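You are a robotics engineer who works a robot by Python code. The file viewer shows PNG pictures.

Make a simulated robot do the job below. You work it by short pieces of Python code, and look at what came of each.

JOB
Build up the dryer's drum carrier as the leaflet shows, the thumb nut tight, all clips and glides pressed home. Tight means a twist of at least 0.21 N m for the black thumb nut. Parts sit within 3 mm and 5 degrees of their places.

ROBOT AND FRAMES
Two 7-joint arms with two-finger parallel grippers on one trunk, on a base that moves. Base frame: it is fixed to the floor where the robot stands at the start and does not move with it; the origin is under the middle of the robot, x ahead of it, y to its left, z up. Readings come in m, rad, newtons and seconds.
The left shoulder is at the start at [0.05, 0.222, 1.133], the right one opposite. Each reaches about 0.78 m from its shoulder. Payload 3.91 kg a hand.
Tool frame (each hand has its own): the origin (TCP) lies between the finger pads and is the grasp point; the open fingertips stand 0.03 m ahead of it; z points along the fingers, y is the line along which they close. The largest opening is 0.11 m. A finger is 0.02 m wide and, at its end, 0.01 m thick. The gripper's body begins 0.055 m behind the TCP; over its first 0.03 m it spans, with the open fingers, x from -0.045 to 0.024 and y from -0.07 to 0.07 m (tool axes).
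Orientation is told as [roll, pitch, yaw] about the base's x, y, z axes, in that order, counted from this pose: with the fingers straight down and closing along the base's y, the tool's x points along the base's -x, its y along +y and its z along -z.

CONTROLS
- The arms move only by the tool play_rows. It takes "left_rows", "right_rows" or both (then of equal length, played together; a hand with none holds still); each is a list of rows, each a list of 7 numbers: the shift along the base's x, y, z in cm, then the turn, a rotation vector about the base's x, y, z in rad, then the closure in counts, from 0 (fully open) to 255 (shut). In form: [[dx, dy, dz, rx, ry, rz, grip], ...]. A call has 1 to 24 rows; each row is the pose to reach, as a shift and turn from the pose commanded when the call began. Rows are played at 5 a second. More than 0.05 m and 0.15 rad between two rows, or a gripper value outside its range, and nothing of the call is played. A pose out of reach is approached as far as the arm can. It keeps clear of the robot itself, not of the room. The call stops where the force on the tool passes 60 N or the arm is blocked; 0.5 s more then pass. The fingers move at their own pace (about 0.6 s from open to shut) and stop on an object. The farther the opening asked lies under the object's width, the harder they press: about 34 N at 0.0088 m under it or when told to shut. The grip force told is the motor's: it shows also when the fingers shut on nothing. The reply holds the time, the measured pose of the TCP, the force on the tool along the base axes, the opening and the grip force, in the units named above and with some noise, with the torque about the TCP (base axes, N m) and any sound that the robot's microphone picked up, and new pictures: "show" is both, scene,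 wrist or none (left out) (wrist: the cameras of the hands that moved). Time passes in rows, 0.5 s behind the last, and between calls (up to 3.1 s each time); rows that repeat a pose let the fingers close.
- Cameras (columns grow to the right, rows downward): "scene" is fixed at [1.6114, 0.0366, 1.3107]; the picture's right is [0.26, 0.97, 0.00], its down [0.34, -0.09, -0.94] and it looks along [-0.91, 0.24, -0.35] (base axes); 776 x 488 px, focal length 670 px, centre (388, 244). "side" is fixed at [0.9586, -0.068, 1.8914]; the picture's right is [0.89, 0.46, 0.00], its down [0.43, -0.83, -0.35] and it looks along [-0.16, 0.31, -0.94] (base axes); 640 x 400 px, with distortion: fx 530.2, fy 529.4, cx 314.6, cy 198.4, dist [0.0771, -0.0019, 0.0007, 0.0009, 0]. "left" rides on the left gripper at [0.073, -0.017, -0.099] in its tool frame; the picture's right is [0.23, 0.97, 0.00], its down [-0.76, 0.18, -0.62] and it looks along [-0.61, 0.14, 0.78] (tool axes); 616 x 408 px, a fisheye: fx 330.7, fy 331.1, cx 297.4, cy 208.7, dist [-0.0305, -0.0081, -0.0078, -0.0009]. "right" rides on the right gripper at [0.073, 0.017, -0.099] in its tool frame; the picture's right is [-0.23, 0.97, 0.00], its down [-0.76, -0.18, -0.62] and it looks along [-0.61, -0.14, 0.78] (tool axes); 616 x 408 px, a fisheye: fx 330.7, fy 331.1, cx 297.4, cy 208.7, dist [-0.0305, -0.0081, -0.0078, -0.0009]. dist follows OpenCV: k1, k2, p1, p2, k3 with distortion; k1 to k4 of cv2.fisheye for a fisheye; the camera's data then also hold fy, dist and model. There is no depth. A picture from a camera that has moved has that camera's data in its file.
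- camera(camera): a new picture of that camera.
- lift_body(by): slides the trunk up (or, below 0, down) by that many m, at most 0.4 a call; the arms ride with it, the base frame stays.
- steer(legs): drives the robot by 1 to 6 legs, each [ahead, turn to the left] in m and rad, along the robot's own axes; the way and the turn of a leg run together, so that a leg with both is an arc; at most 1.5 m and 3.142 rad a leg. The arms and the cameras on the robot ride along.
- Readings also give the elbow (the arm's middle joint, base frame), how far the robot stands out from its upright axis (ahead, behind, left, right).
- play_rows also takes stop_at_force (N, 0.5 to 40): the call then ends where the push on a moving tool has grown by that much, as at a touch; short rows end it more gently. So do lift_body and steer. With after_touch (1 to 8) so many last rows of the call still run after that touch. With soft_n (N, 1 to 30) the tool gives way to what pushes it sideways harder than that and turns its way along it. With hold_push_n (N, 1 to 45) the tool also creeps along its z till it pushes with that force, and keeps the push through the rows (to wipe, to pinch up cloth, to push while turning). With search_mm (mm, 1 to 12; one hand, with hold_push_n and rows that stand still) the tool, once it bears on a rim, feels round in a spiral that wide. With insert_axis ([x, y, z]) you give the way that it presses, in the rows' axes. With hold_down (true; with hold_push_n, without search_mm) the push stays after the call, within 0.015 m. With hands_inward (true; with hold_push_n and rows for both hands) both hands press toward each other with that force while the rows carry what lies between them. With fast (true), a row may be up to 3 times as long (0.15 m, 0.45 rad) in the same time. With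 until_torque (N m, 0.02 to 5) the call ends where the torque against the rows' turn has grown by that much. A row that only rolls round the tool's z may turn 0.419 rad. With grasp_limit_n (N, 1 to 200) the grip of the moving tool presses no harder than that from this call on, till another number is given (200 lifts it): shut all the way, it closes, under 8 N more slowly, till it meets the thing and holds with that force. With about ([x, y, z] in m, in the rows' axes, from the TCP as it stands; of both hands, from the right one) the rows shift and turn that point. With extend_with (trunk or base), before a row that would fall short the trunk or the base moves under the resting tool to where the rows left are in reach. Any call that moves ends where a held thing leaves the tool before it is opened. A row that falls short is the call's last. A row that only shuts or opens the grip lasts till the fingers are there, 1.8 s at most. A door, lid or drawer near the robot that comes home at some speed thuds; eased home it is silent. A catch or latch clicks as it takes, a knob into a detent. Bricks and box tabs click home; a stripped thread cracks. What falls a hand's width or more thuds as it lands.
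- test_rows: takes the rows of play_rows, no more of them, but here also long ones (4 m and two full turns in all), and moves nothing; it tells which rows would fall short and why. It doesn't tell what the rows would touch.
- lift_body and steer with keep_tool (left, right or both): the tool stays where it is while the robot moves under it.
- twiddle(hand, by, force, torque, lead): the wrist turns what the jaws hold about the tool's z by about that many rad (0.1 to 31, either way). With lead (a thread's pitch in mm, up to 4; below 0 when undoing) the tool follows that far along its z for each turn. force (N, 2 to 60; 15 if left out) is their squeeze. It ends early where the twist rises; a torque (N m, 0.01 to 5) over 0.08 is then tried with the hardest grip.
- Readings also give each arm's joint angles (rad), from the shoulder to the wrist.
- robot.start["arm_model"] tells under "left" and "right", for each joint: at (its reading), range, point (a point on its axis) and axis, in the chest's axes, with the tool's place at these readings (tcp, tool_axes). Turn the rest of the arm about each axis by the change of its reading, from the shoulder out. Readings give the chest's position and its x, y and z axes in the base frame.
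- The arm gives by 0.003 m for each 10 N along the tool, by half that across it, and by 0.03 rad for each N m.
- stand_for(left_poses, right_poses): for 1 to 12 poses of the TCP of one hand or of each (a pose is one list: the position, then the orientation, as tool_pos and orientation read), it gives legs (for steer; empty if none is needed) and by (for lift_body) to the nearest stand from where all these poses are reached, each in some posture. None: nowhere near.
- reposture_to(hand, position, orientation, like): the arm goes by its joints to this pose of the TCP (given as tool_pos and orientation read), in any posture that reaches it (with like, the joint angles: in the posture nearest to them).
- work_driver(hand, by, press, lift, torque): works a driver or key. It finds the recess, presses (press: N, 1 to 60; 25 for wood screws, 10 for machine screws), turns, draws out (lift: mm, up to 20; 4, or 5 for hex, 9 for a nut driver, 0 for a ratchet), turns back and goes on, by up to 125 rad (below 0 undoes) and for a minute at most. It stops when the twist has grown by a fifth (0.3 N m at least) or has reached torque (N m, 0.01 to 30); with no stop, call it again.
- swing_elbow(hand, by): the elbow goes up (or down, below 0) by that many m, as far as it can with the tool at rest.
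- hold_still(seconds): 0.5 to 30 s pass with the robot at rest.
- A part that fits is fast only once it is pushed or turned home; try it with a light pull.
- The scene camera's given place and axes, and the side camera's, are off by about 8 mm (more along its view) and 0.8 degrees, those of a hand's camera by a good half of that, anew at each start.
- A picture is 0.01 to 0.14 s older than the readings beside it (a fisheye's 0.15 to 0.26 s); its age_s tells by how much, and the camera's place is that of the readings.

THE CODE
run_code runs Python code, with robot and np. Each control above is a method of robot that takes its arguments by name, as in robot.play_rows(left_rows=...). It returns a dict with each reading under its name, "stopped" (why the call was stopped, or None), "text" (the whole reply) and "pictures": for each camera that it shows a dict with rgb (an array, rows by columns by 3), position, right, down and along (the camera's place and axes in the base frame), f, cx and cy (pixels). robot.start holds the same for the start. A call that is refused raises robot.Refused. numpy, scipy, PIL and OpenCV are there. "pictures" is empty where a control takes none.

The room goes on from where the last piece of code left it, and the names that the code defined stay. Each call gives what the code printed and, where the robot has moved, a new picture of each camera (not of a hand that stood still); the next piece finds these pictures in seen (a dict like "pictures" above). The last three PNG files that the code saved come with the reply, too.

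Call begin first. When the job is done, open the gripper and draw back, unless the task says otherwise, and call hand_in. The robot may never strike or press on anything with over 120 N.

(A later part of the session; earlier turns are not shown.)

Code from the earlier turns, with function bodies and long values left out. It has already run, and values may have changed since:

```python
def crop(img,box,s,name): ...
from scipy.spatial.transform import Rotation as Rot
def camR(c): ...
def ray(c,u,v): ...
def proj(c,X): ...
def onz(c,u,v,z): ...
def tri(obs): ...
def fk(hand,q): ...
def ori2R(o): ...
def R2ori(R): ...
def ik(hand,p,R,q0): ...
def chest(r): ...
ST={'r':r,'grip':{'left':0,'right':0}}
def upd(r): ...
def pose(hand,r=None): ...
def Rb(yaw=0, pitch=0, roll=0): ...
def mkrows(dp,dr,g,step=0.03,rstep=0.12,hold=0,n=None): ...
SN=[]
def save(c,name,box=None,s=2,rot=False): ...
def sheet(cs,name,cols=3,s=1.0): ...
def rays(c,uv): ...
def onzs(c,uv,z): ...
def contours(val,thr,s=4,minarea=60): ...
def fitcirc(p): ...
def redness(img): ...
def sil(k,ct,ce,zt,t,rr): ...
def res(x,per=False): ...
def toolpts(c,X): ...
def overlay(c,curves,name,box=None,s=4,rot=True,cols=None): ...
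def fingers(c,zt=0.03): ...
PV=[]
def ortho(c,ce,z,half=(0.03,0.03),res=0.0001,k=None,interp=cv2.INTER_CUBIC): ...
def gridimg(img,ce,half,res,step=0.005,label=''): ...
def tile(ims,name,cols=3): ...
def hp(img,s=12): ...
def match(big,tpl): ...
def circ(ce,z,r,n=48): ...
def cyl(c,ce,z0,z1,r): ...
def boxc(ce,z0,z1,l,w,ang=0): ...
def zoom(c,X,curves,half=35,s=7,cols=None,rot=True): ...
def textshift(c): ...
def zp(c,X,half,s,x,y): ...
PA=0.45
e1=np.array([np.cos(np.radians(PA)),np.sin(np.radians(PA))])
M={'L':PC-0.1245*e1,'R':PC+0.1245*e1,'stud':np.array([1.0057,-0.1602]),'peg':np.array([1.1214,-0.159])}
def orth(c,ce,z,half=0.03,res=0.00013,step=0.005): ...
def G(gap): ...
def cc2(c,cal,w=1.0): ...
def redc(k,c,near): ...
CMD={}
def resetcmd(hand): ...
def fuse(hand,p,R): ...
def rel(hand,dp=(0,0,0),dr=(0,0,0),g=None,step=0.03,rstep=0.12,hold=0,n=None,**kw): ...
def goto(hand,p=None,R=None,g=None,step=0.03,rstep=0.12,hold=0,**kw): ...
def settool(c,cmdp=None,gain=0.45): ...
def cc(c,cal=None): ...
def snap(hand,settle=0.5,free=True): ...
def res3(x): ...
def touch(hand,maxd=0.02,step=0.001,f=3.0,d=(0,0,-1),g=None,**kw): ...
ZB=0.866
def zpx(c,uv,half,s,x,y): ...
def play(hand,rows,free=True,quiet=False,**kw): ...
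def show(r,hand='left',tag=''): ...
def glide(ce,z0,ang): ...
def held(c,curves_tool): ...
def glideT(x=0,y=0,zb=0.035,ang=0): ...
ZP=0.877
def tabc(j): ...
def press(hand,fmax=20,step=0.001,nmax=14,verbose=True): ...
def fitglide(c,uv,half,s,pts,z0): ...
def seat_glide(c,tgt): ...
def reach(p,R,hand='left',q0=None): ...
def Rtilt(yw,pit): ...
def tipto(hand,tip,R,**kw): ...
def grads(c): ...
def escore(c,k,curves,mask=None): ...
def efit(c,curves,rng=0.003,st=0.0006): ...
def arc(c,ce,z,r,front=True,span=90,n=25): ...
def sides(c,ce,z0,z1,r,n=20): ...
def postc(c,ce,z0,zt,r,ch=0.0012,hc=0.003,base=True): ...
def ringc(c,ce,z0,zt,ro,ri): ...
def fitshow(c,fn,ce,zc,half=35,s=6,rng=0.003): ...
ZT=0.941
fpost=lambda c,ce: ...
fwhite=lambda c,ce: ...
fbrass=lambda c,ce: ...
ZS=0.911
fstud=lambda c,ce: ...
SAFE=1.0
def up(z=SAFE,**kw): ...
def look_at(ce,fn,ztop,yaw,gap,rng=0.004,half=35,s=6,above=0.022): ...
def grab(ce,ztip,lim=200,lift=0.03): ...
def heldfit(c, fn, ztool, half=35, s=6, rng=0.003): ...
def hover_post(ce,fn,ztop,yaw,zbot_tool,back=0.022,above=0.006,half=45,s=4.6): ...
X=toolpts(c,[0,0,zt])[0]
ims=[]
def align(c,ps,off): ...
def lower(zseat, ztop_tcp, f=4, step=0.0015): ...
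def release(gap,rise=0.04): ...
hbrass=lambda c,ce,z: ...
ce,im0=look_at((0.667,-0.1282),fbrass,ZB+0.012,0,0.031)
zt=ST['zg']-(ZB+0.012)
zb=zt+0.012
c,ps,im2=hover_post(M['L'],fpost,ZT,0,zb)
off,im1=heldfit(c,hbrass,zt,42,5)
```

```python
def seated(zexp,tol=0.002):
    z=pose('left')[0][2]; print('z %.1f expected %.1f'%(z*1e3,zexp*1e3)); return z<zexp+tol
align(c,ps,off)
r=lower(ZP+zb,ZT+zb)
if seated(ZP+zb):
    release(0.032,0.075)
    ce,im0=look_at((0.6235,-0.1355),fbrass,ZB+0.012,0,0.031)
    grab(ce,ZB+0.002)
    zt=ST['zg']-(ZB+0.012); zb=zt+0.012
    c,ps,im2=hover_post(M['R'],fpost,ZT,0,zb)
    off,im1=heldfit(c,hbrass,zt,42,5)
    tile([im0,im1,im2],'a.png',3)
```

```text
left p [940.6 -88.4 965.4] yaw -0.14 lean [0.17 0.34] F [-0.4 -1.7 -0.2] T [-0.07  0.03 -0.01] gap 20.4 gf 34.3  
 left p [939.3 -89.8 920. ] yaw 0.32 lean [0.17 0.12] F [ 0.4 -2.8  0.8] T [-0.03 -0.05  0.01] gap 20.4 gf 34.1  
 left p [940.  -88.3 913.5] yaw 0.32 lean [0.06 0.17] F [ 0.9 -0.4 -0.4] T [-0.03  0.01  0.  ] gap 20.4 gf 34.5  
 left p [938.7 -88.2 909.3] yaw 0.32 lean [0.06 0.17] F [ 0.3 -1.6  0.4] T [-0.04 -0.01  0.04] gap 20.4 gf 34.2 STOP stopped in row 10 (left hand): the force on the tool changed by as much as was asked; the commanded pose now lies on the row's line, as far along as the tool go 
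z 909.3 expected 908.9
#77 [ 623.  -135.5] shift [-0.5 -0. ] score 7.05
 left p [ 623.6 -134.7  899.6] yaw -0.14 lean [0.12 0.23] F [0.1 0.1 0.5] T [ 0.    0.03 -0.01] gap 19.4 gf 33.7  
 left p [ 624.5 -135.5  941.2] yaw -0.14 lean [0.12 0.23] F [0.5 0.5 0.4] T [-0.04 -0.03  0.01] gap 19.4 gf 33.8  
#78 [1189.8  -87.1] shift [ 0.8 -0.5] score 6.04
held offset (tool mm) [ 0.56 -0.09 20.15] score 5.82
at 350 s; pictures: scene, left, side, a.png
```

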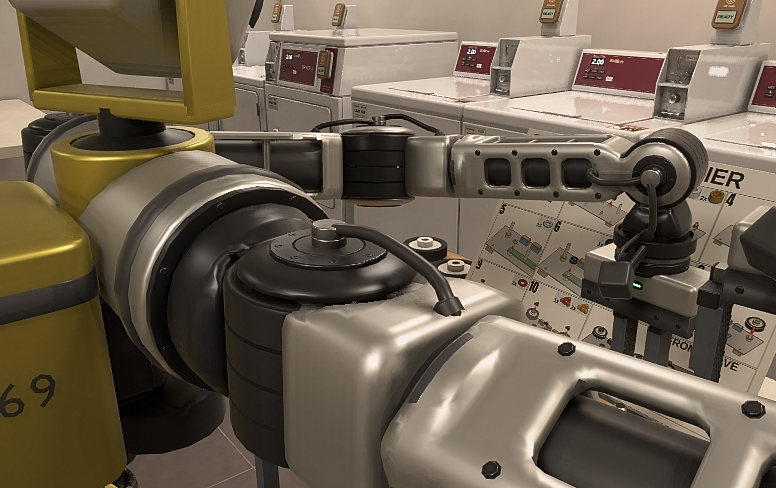

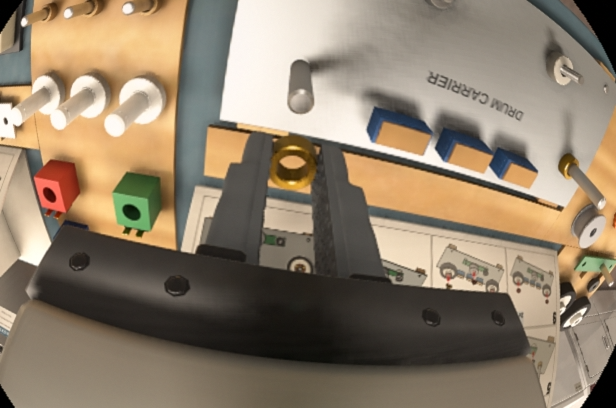

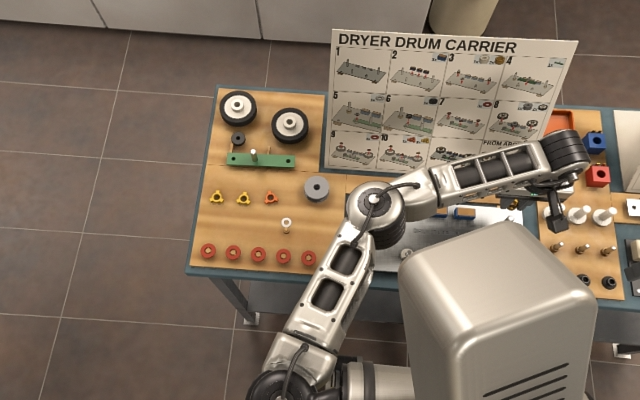

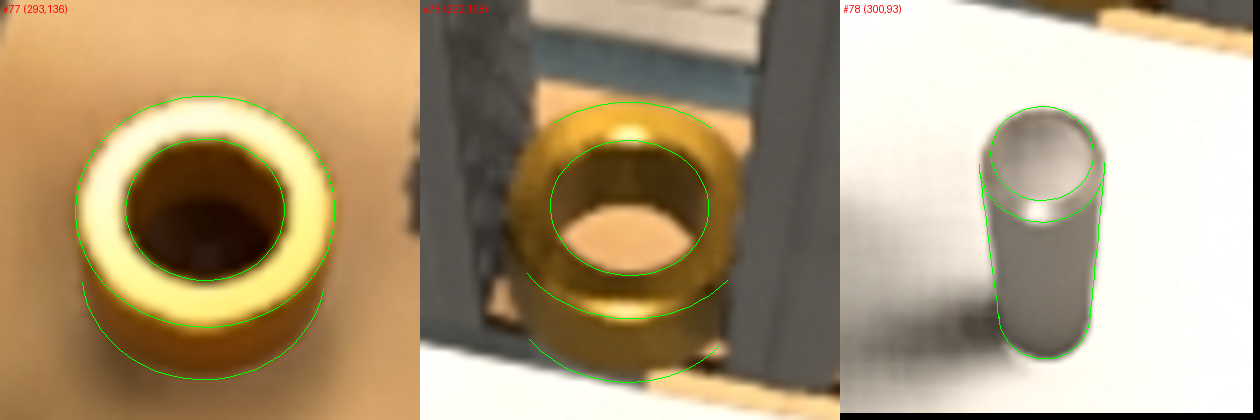

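```python
align(c,ps,off)
r=lower(ZP+zb,ZT+zb)
if seated(ZP+zb):
    release(0.032,0.075)
    up(); goto('left',[0.9,-0.08,SAFE],Rb(45),g=0,quiet=True)
    goto('left',[0.69,0.025,SAFE],Rb(90),quiet=True)
    goto('left',[0.67,0.025,0.97],Rb(90),quiet=True); A1=snap('left')
    goto('left',[0.69,0.03,0.97],Rb(20),quiet=True); A2=snap('left')
    goto('left',[0.69,0.02,0.97],Rb(180),quiet=True); A3=snap('left')
    tile([gridimg(ortho(c_,(0.69,0.025),0.881,(0.08,0.025),0.000125),(0.69,0.025),(0.08,0.025),0.000125,0.01,str(c_['id'])) for c_ in (A1,A2,A3)],'a.png',1)
```

```text
left p [1189.8  -86.8  968.1] yaw 0.26 lean [-0.11 -0.29] F [-0.3 -2.4  0.5] T [-0.17 -0.01  0.02] gap 19.4 gf 34.2  
 left p [1191.1  -87.7  931.4] yaw 0.26 lean [-0.23 -0.17] F [-0.1 -0.1 -1.4] T [-0.02 -0.    0.  ] gap 19.4 gf 34.2 STOP stopped in row 19 (left hand): the force on the tool changed by as much as was asked; the commanded pose now lies on the row's line, as far along as the tool go 
z 931.4 expected 909.1
at 360 s; pictures: scene, left, side
```

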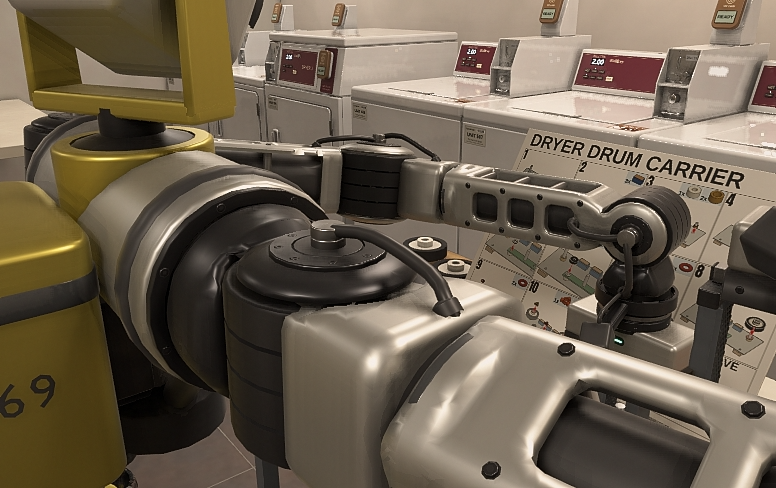

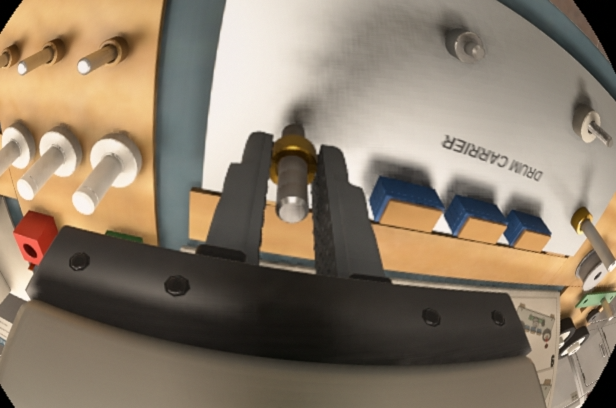

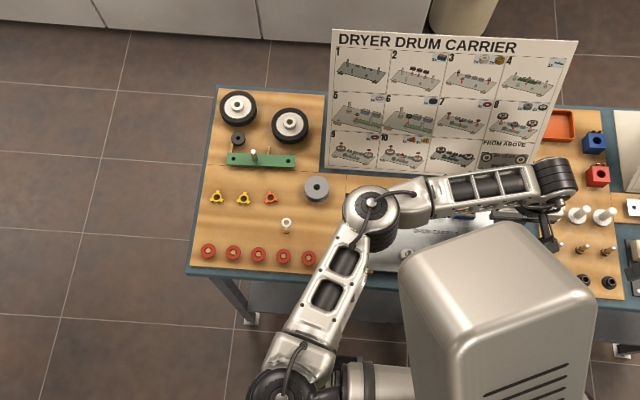

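```python
rel('left',(0,-0.0005,0),n=2,quiet=True)
r=touch('left',CMD['left']['p'][2]-(ZP+zb)+0.004,step=0.001,f=6)
if seated(ZP+zb):
    release(0.032,0.075)
    up(); goto('left',[0.9,-0.08,SAFE],Rb(45),g=0,quiet=True)
    goto('left',[0.69,0.025,SAFE],Rb(90),quiet=True)
    goto('left',[0.67,0.025,0.97],Rb(90),quiet=True); A1=snap('left')
    goto('left',[0.69,0.03,0.97],Rb(20),quiet=True); A2=snap('left')
    goto('left',[0.69,0.02,0.97],Rb(180),quiet=True); A3=snap('left')
    tile([gridimg(ortho(c_,(0.69,0.025),0.881,(0.08,0.025),0.000125),(0.69,0.025),(0.08,0.025),0.000125,0.01,str(c_['id'])) for c_ in (A1,A2,A3)],'a.png',1)
```

```text
left p [1189.7  -88.2  911. ] yaw 0.26 lean [-0.11 -0.17] F [-0.  -0.5 -0.5] T [-0.01  0.05  0.  ] gap 19.4 gf 34.4 STOP stopped in row 24 (left hand): the force on the tool changed by as much as was asked; the commanded pose now lies on the row's line, as far along as the tool go 
z 911.0 expected 909.1
at 383 s; pictures: scene, left, side, a.png
```

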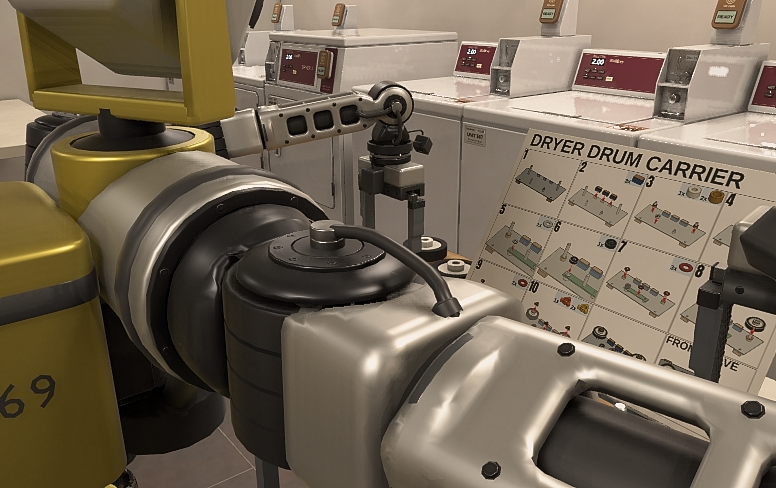

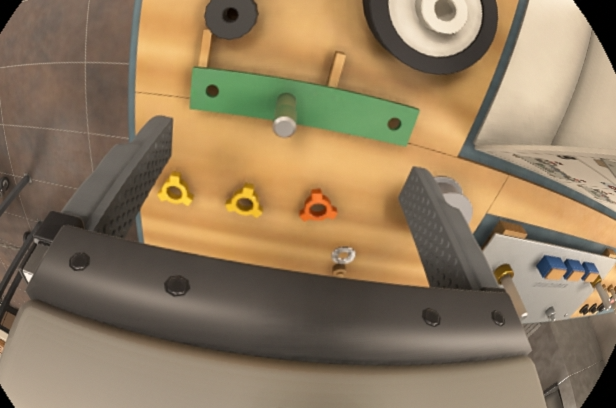

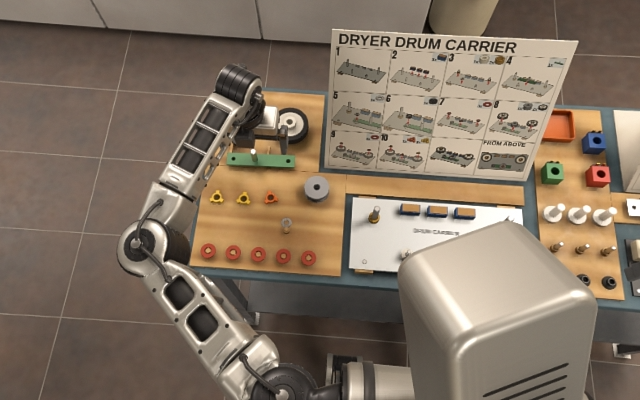

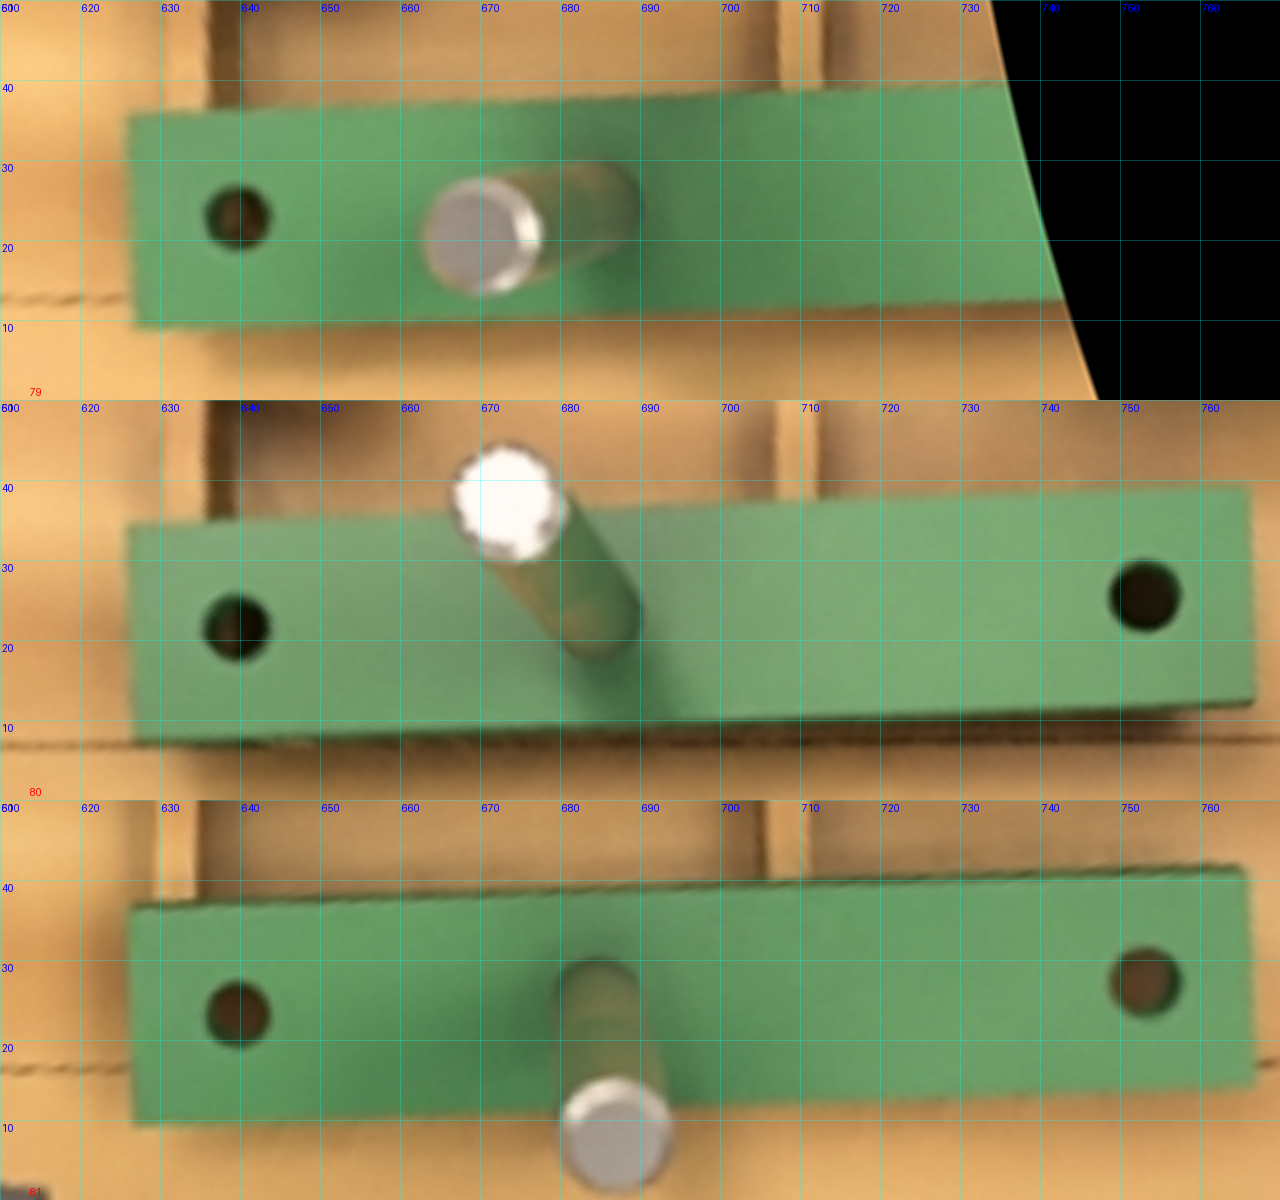

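```python
for z in (0.878,0.879,0.880):
    out=[]
    for c_ in (A1,A2,A3):
        for ce,rr in (((0.639,0.0225),0.0042),((0.754,0.0265),0.0046)):
            if c_ is A1 and ce[0]>0.7: continue
            d,sc=efit(c_,[circ(ce,z,rr)],0.002); out.append(((ce+d)*1e3).round(1))
    print(z,out,np.linalg.norm(out[2]-out[1]),np.linalg.norm(out[4]-out[3]))
fpeg=lambda c,ce:postc(c,ce,0.889,0.900,0.0036,0.001,0.002)+[arc(c,ce,0.889,0.0078,True,110),arc(c,ce,ZP,0.008,True,80)]
ims=[fitshow(c_,fpeg,M['peg'],0.89,30,6)[1] for c_ in (PV[3],PV[5],SN[72],SN[71],SN[67],SN[74])]
faxle=lambda c,ce:postc(c,ce,0.879,0.9165,0.006)
ims+=[fitshow(c_,faxle,(0.684,0.024),0.9,36,5)[1] for c_ in (A2,A3)]
tile(ims,'a.png',4)
```

```text
0.878 [array([638. ,  22.4]), array([638.1,  22.3]), array([753.6,  26.4]), array([639.1,  22. ]), array([754.5,  26.2])] 115.57274765272304 115.47640451624736
0.879 [array([638.5,  22.5]), array([638.6,  22. ]), array([753.4,  26.1]), array([639.3,  22.4]), array([754.1,  26.5])] 114.87319095419953 114.87319095419964
0.88 [array([639.1,  22.6]), array([639.1,  21.7]), array([753.3,  25.8]), array([639.5,  22.8]), array([753.7,  26.8])] 114.27357524817356 114.2700310667675
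#27 [1122.2 -159. ] shift [0.8 0. ] score 4.82
#29 [1122.8 -159.6] shift [ 1.4 -0.6] score 5.24
#72 [1123.2 -157.6] shift [1.8 1.4] score 4.24
#71 [1123.3 -159.2] shift [ 1.9 -0.2] score 4.47
#67 [1122.6 -159. ] shift [1.2 0. ] score 4.79
#74 [1122.  -158.9] shift [0.6 0.1] score 5.24
#80 [683.4  24.6] shift [-0.6  0.6] score 4.78
#81 [685.1  22.5] shift [ 1.1 -1.5] score 4.02
at 383 s; pictures: a.png
```

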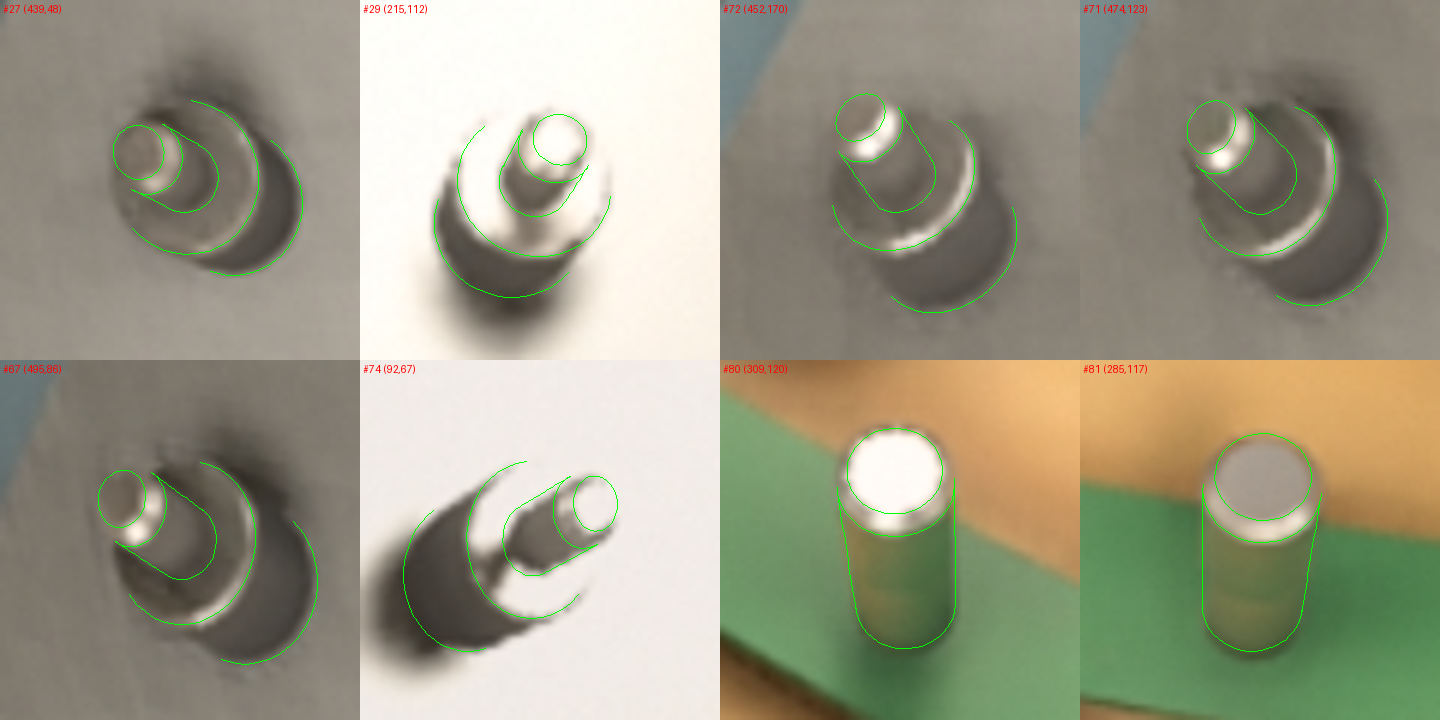

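```python
M.update(peg=np.array([1.1225,-0.159]),stud=np.array([1.0065,-0.1598]))
ZA=0.8778
hs=np.array([0.6385,0.0222]); ea=np.array([np.cos(np.radians(2.03)),np.sin(np.radians(2.03))])
gp=hs+0.051*ea
goto('left',[*gp,0.97],Rb(226),g=G(0.04),quiet=True); goto('left',[*gp,0.97],Rb(272.03),quiet=True)
goto('left',[*gp,0.93],step=0.015)
c=snap('left')
def armc(c,ce,z,e):
    n=np.array([-e[1],e[0]]); w=0.014
    L=lambda a,b:np.c_[np.linspace(a,b,20),np.full(20,z)]
    return [circ(ce,z,0.0042),L(ce-0.014*e+w*n,ce+0.02*e+w*n),L(ce-0.014*e-w*n,ce+0.02*e-w*n)]
h2,im=fitshow(c,lambda c,ce:armc(c,ce,ZA,ea),hs,ZA,50,6)
gp=h2+0.051*ea-c['tp'][:2]+c['cmd'][:2]; print(gp)
im.save('a.png')
```

```text
left p [688.6  22.4 930.7] yaw -88.03 lean [-0.34 -0.18] F [-0.2  0.6 -0.7] T [-0.02 -0.02  0.04] gap 39.9 gf 0.1  
#82 [638.6  22.1] shift [ 0.1 -0.1] score 5.38
[0.69   0.0242]
at 388 s; pictures: scene, left, side, a.png
```

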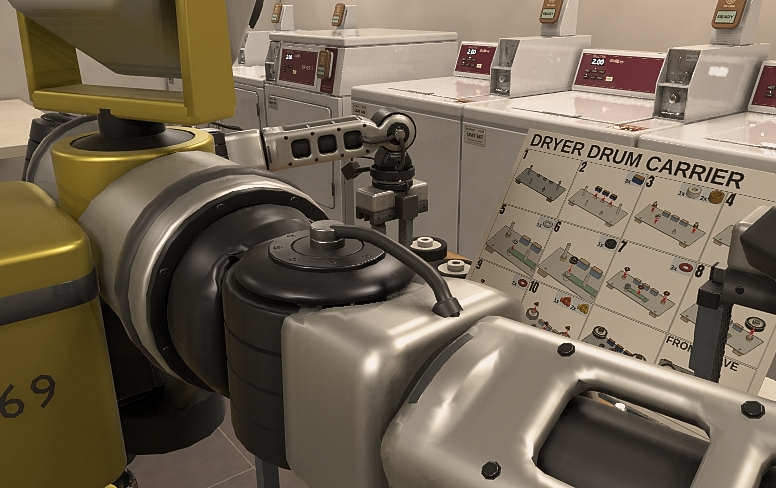

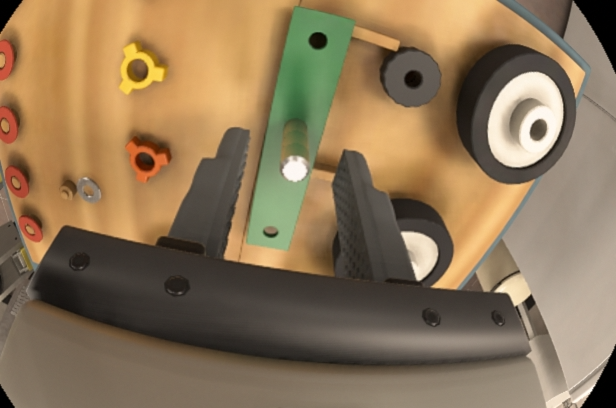

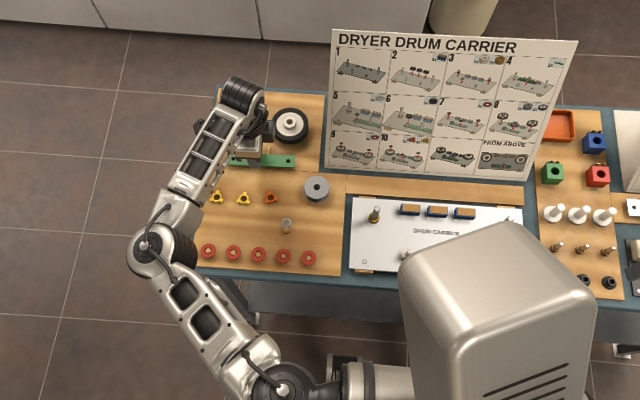

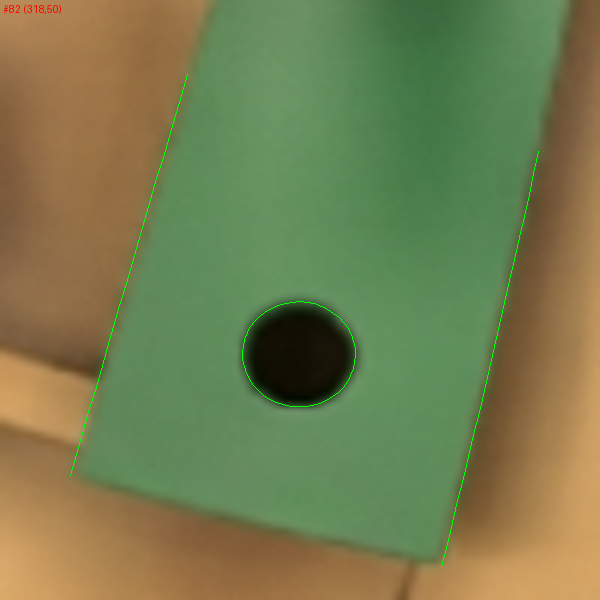

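```python
grab(gp,0.870)
zt=ST['zg']-ZA
c0=snap('left')
up(); goto('left',[0.73,-0.08,SAFE],Rb(226),quiet=True); goto('left',[0.76,-0.1,SAFE],Rb(160),quiet=True); goto('left',[0.85,-0.13,SAFE],Rb(90+PA),quiet=True)
tp=M['peg']-0.051*e1
goto('left',[*(tp+[-0.035,0]),SAFE],quiet=True)
goto('left',[*(tp+[-0.035,0]),ZS+zt+0.004+0.008],step=0.015)
c=snap('left')
pp,im2=fitshow(c,fpeg,M['peg'],0.89,30,7)
X=toolpts(c,[0.051,0,zt])[0]; ex=c['tR'][:2,0]
h3,im1=fitshow(c,lambda c,ce:armc(c,ce,X[2],-ex),X[:2],X[2],42,5)
offh=c['tR'].T@(np.r_[h3,X[2]]-c['tp']); print(offh)
X2=toolpts(c,[0.051-0.1158,0,zt])[0]
h4,im3=fitshow(c,lambda c,ce:[circ(ce,X2[2],0.0047)],X2[:2],X2[2],30,7); print(c['tR'].T@(np.r_[h4,X2[2]]-c['tp']))
tile([im1,im2,im3],'a.png',3)
```

```text
left p [688.9  24.8 898.8] yaw -88.03 lean [-0.01  0.29] F [-0.   0.4 -0.1] T [ 0.02  0.04 -0.06] gap 27.6 gf 33.5  
 left p [690.2  25.1 942.3] yaw -88.03 lean [-0.01  0.29] F [-0.2 -0.7 -2. ] T [ 0.02 -0.02  0.  ] gap 27.6 gf 34.2  
 left p [1037.7 -160.9  944.1] yaw 90.74 lean [-0.06  0.11] F [ 0.1 -0.2 -1.9] T [-0.01 -0.01  0.01] gap 27.6 gf 33.8  
#84 [1119.5 -162. ] shift [-3. -3.] score 1.00
#84 [1088.2 -159.6] shift [ 0.5 -0.2] score 5.20
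[0.0515 0.0002 0.0221]
#84 [ 972.5 -160.5] shift [0.5 0.4] score 3.46
[-0.0643 -0.0004  0.0221]
at 406 s; pictures: scene, left, side, a.png
```

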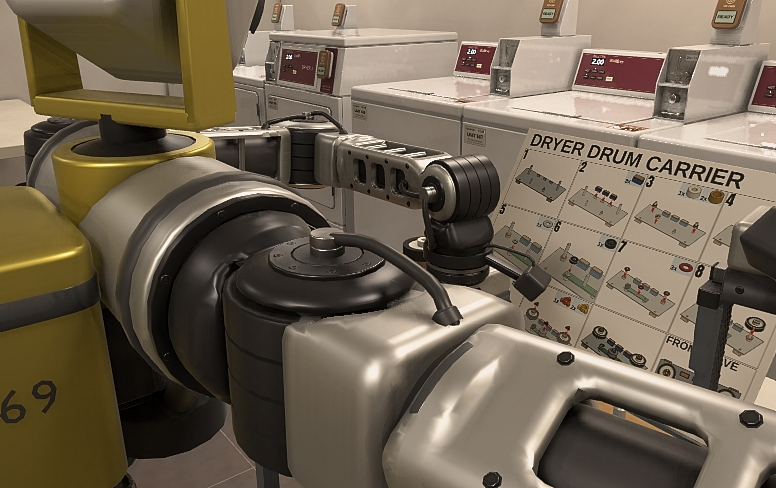

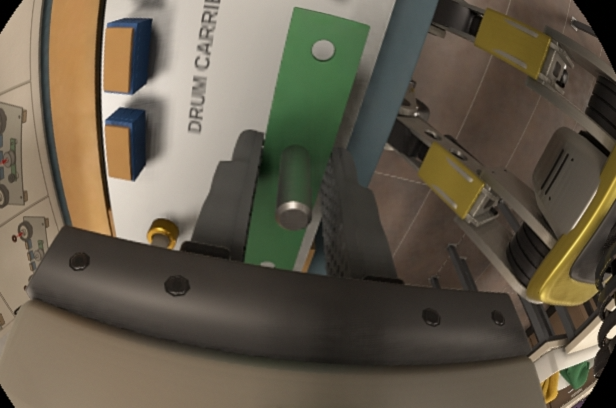

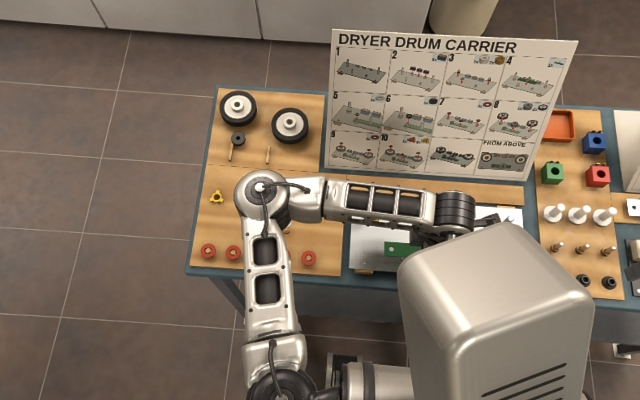

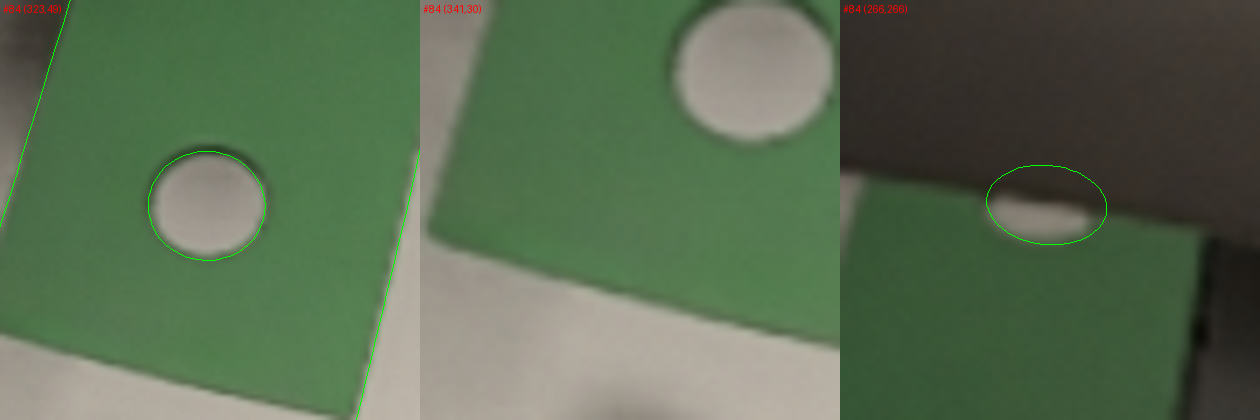

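```python
goto('left',[*(tp+[0.0,0.03]),ZS+zt+0.004+0.008],Rb(90+PA),step=0.015)
c=snap('left')
pp,im2=fitshow(c,fpeg,M['peg'],0.89,30,7)
im2.save('a.png'); print(np.degrees(Rot.from_matrix(c['tR']@Rb(90+PA).T).as_rotvec()))
```

```text
left p [1072.7 -129.2  946.3] yaw 90.68 lean [-0.17  0.11] F [ 0.2  0.4 -1.1] T [0.   0.01 0.  ] gap 27.6 gf 34.1  
#85 [1122.8 -159.8] shift [ 0.3 -0.8] score 3.57
[0.0787 0.0749 0.2456]
at 408 s; pictures: scene, left, side, a.png
```

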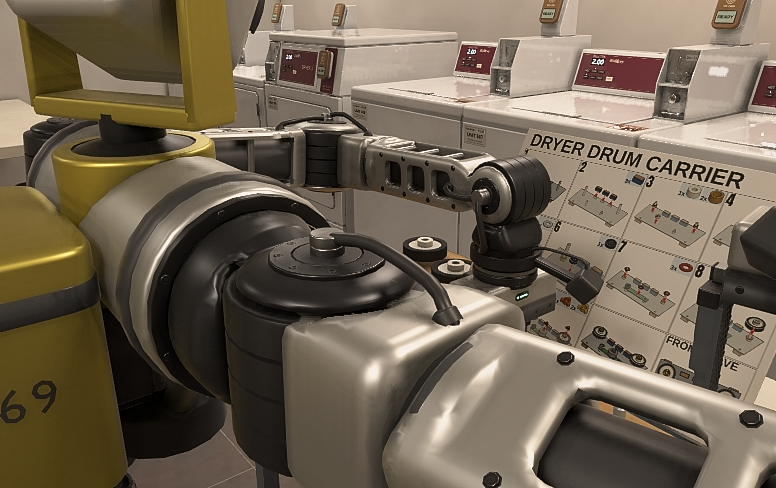

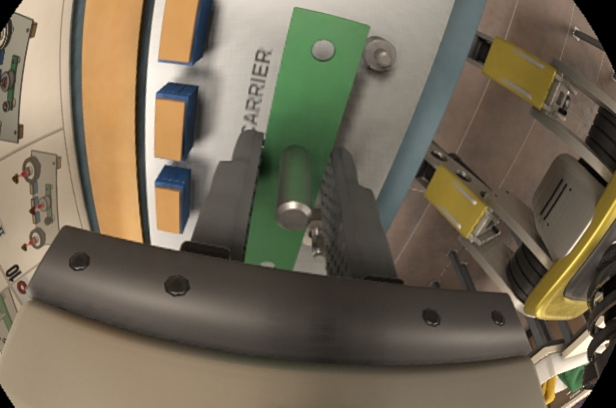

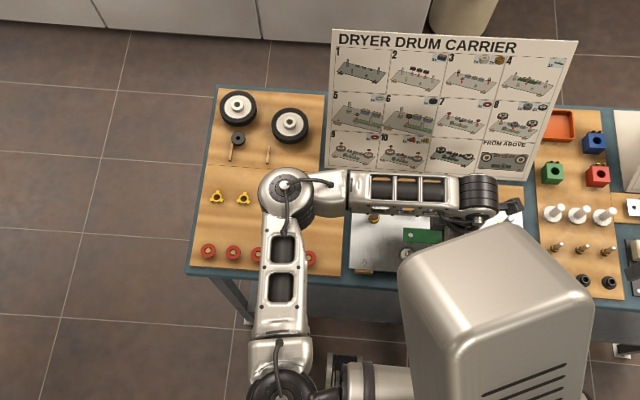

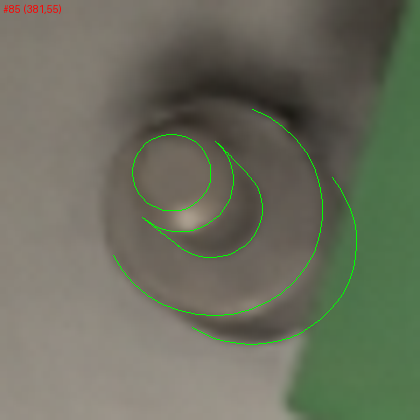

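```python
align(c,pp+[0,0.0002],[0.0512,0.0002,zt])
zb=zt+0.004
r=touch('left',0.016,step=0.0007,f=4)
if not r['stopped']:
    r=touch('left',0.010,step=0.0007,f=4)
if not r['stopped']:
    r=touch('left',0.010,step=0.0007,f=4)
seated(0.889+zb)
c=snap('left',free=False); save(c,'a.png',(200,0,420,290),4,True)
```

```text
left p [1071.1 -158.8  928.9] yaw 90.74 lean [-0.17  0.11] F [-0.2  0.2 -2.2] T [-0.01  0.04 -0.02] gap 27.6 gf 33.9  
 left p [1070.4 -159.5  920.5] yaw 90.74 lean [-0.17  0.11] F [-0.4 -0.4 -1.1] T [ 0.01  0.01 -0.01] gap 27.6 gf 33.8  
 left p [1071.8 -159.8  914.2] yaw 90.68 lean [0.06 0.12] F [-0.8 -0.1  0.9] T [ 0.   -0.02 -0.03] gap 27.6 gf 34.0 STOP stopped in row 11 (left hand): the force on the tool changed by as much as was asked; the commanded pose now lies on the row's line, as far along as the tool go 
z 914.2 expected 915.1
at 420 s; pictures: scene, left, side, a.png
```

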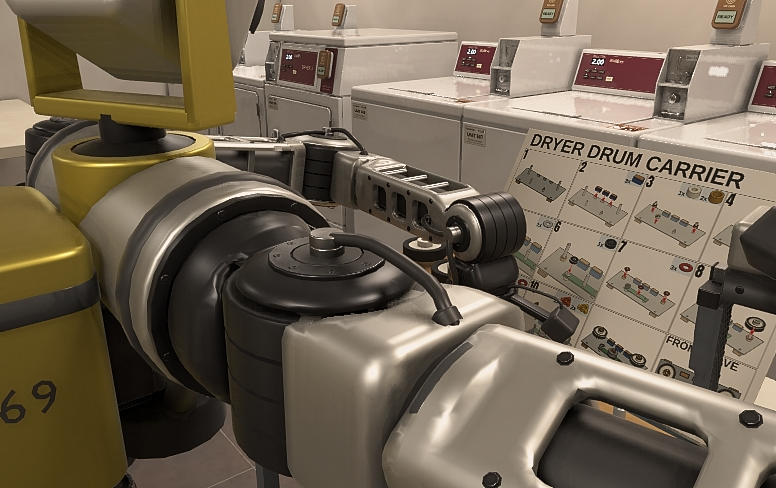

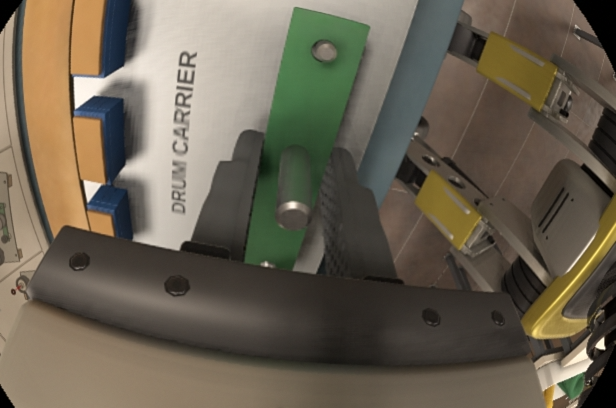

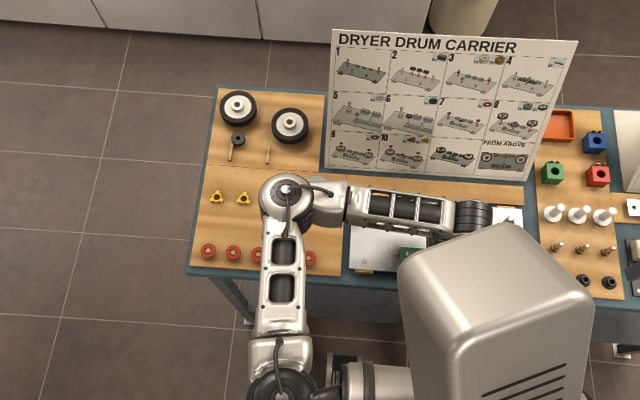

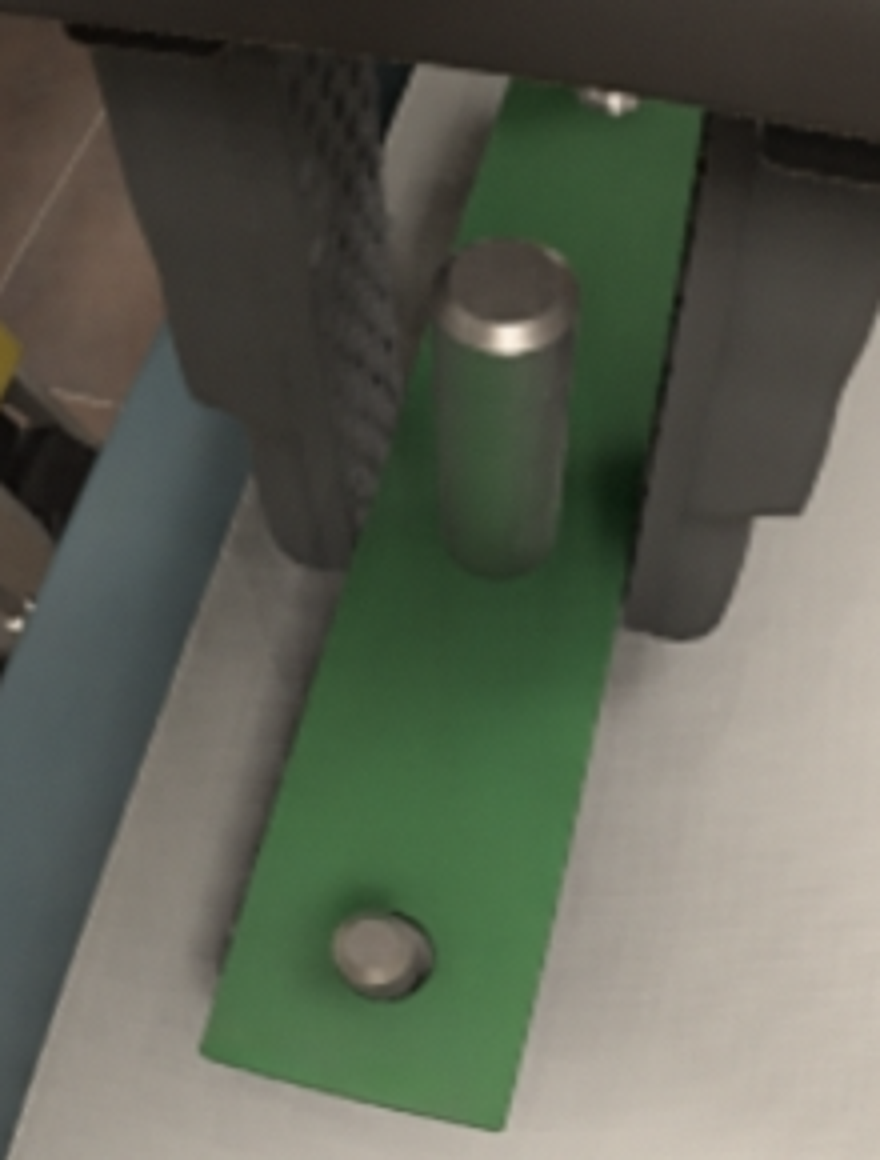

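```python
release(0.042,0.06)
c=snap('left'); 
AX=M['peg']-0.0457*e1; ZAT=0.892; ZX=0.9335
faxle=lambda c,ce:postc(c,ce,ZAT,ZX,0.006)
AX,ima=fitshow(c,faxle,AX,0.915,45,5)
fsteel=lambda c,ce:[circ(ce,ZB+0.0016,0.0102),circ(ce,ZB+0.0016,0.0046)]
ce,im0=look_at((0.7605,-0.1085),fsteel,ZB+0.0016,0,0.030,half=45,s=10,above=0.02)
tile([ima,im0],'a.png',2)
```

```text
#87 [1076.9 -159.9] shift [ 0.1 -0.5] score 3.59
#88 [ 763. -107.] shift [2.5 1.5] score 7.00
at 429 s; pictures: scene, left, side, a.png
```

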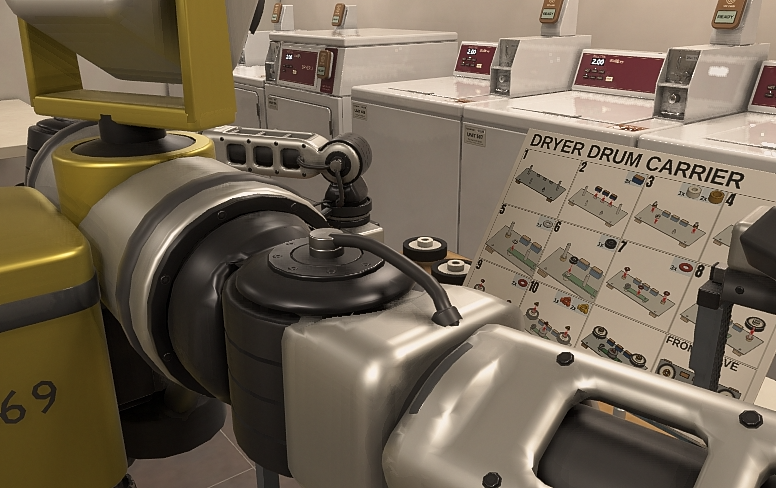

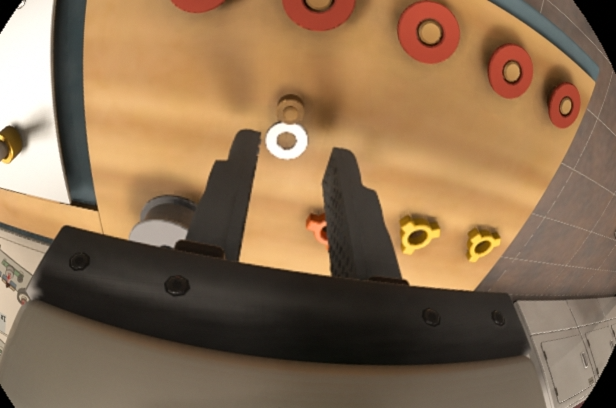

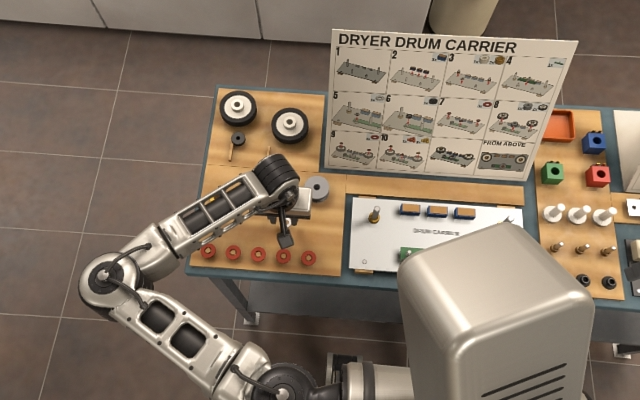

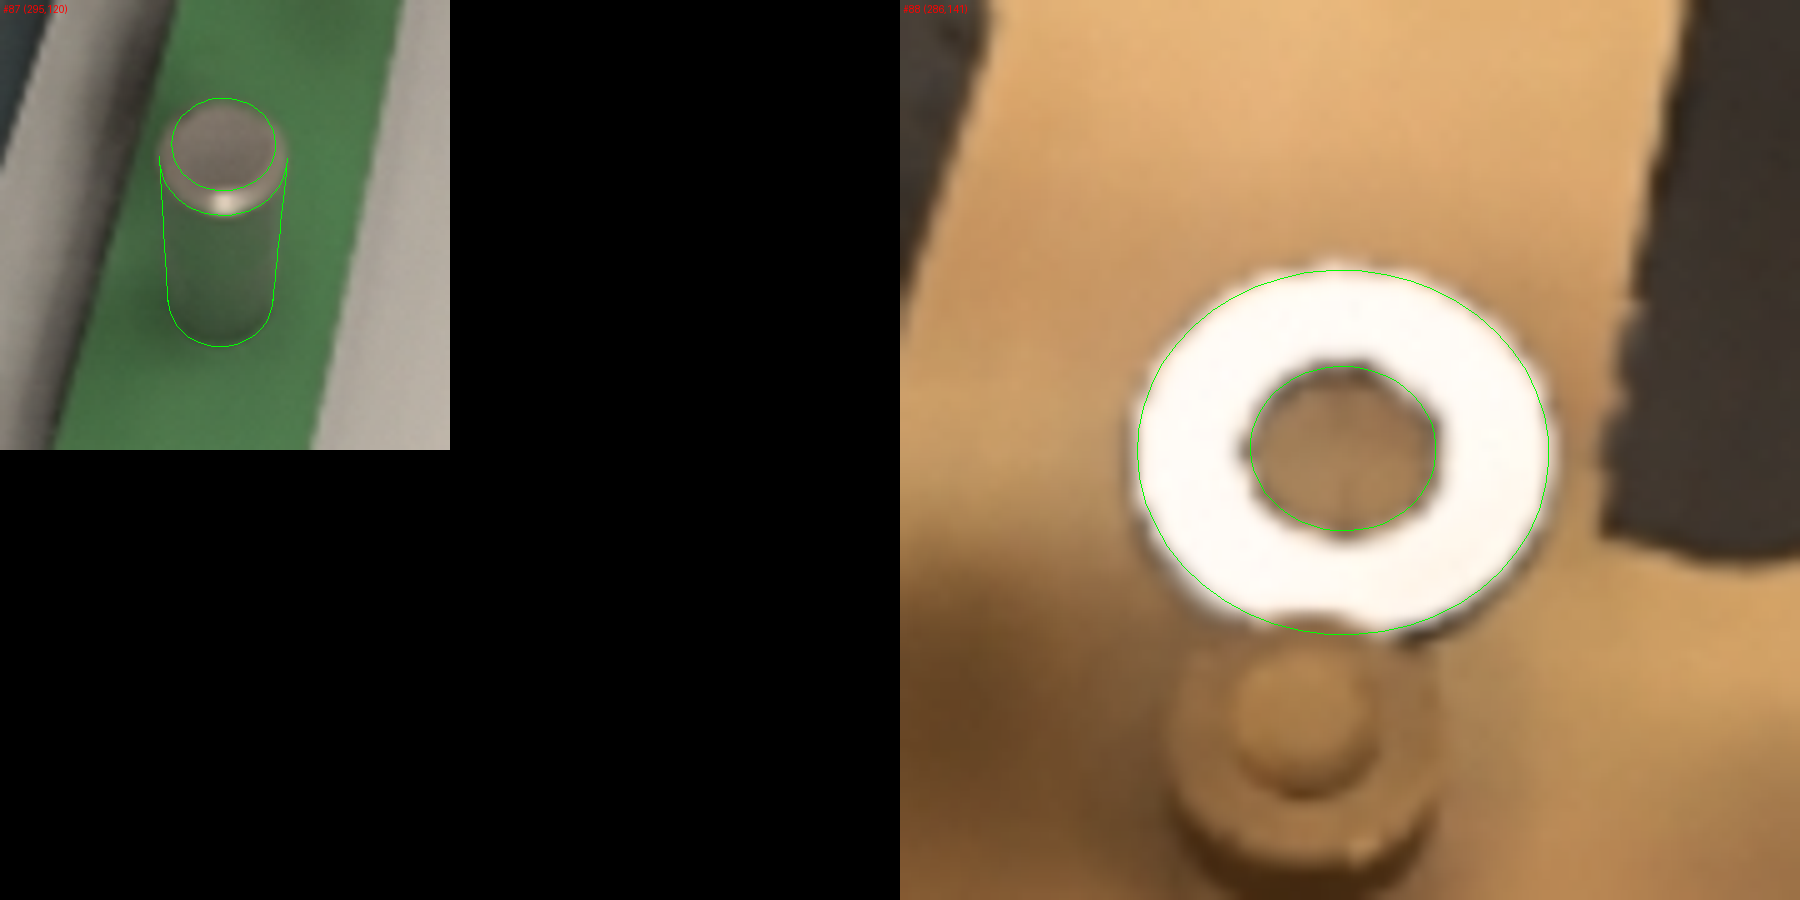

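```python
goto('left',[*ce,0.902],g=G(0.027),step=0.005,quiet=True)
r=touch('left',0.010,step=0.0005,f=2.5)
r=rel('left',(0,0,-0.0003),hold=3,free=False)
c=snap('left',free=False)
im0=fitshow(c,fsteel,(0.763,-0.107),ZB,45,6)[1]; print(c['tp'])
r=rel('left',g=255,hold=6,free=False,grasp_limit_n=15)
c=snap('left',free=False)
im1=zoom(c,toolpts(c,[0,0,0.029]),[],45,6)
tile([im0,im1],'a.png',2)
```

```text
left p [ 763.5 -105.9  895.6] yaw -0.03 lean [-0.06  0.17] F [ 0.1 -0.1 -0.1] T [0.   0.   0.04] gap 27.3 gf 0.1 STOP stopped in row 17 (left hand): the force on the tool changed by as much as was asked; the commanded pose now lies on the row's line, as far along as the tool go 
 left p [ 763.5 -105.8  895.6] yaw -0.03 lean [-0.06  0.17] F [0.4 0.2 0.2] T [-0.01 -0.02  0.01] gap 27.3 gf 0.0  
#89 [ 762.8 -106.6] shift [-0.2  0.4] score 7.41
[ 0.7627 -0.1057  0.895 ]
 left p [ 763.6 -105.9  895.6] yaw -0.03 lean [-0.06  0.17] F [-0.1 -0.1  2.4] T [-0.07  0.01  0.01] gap 20.2 gf 12.2
at 439 s; pictures: scene, left, side, a.png
```

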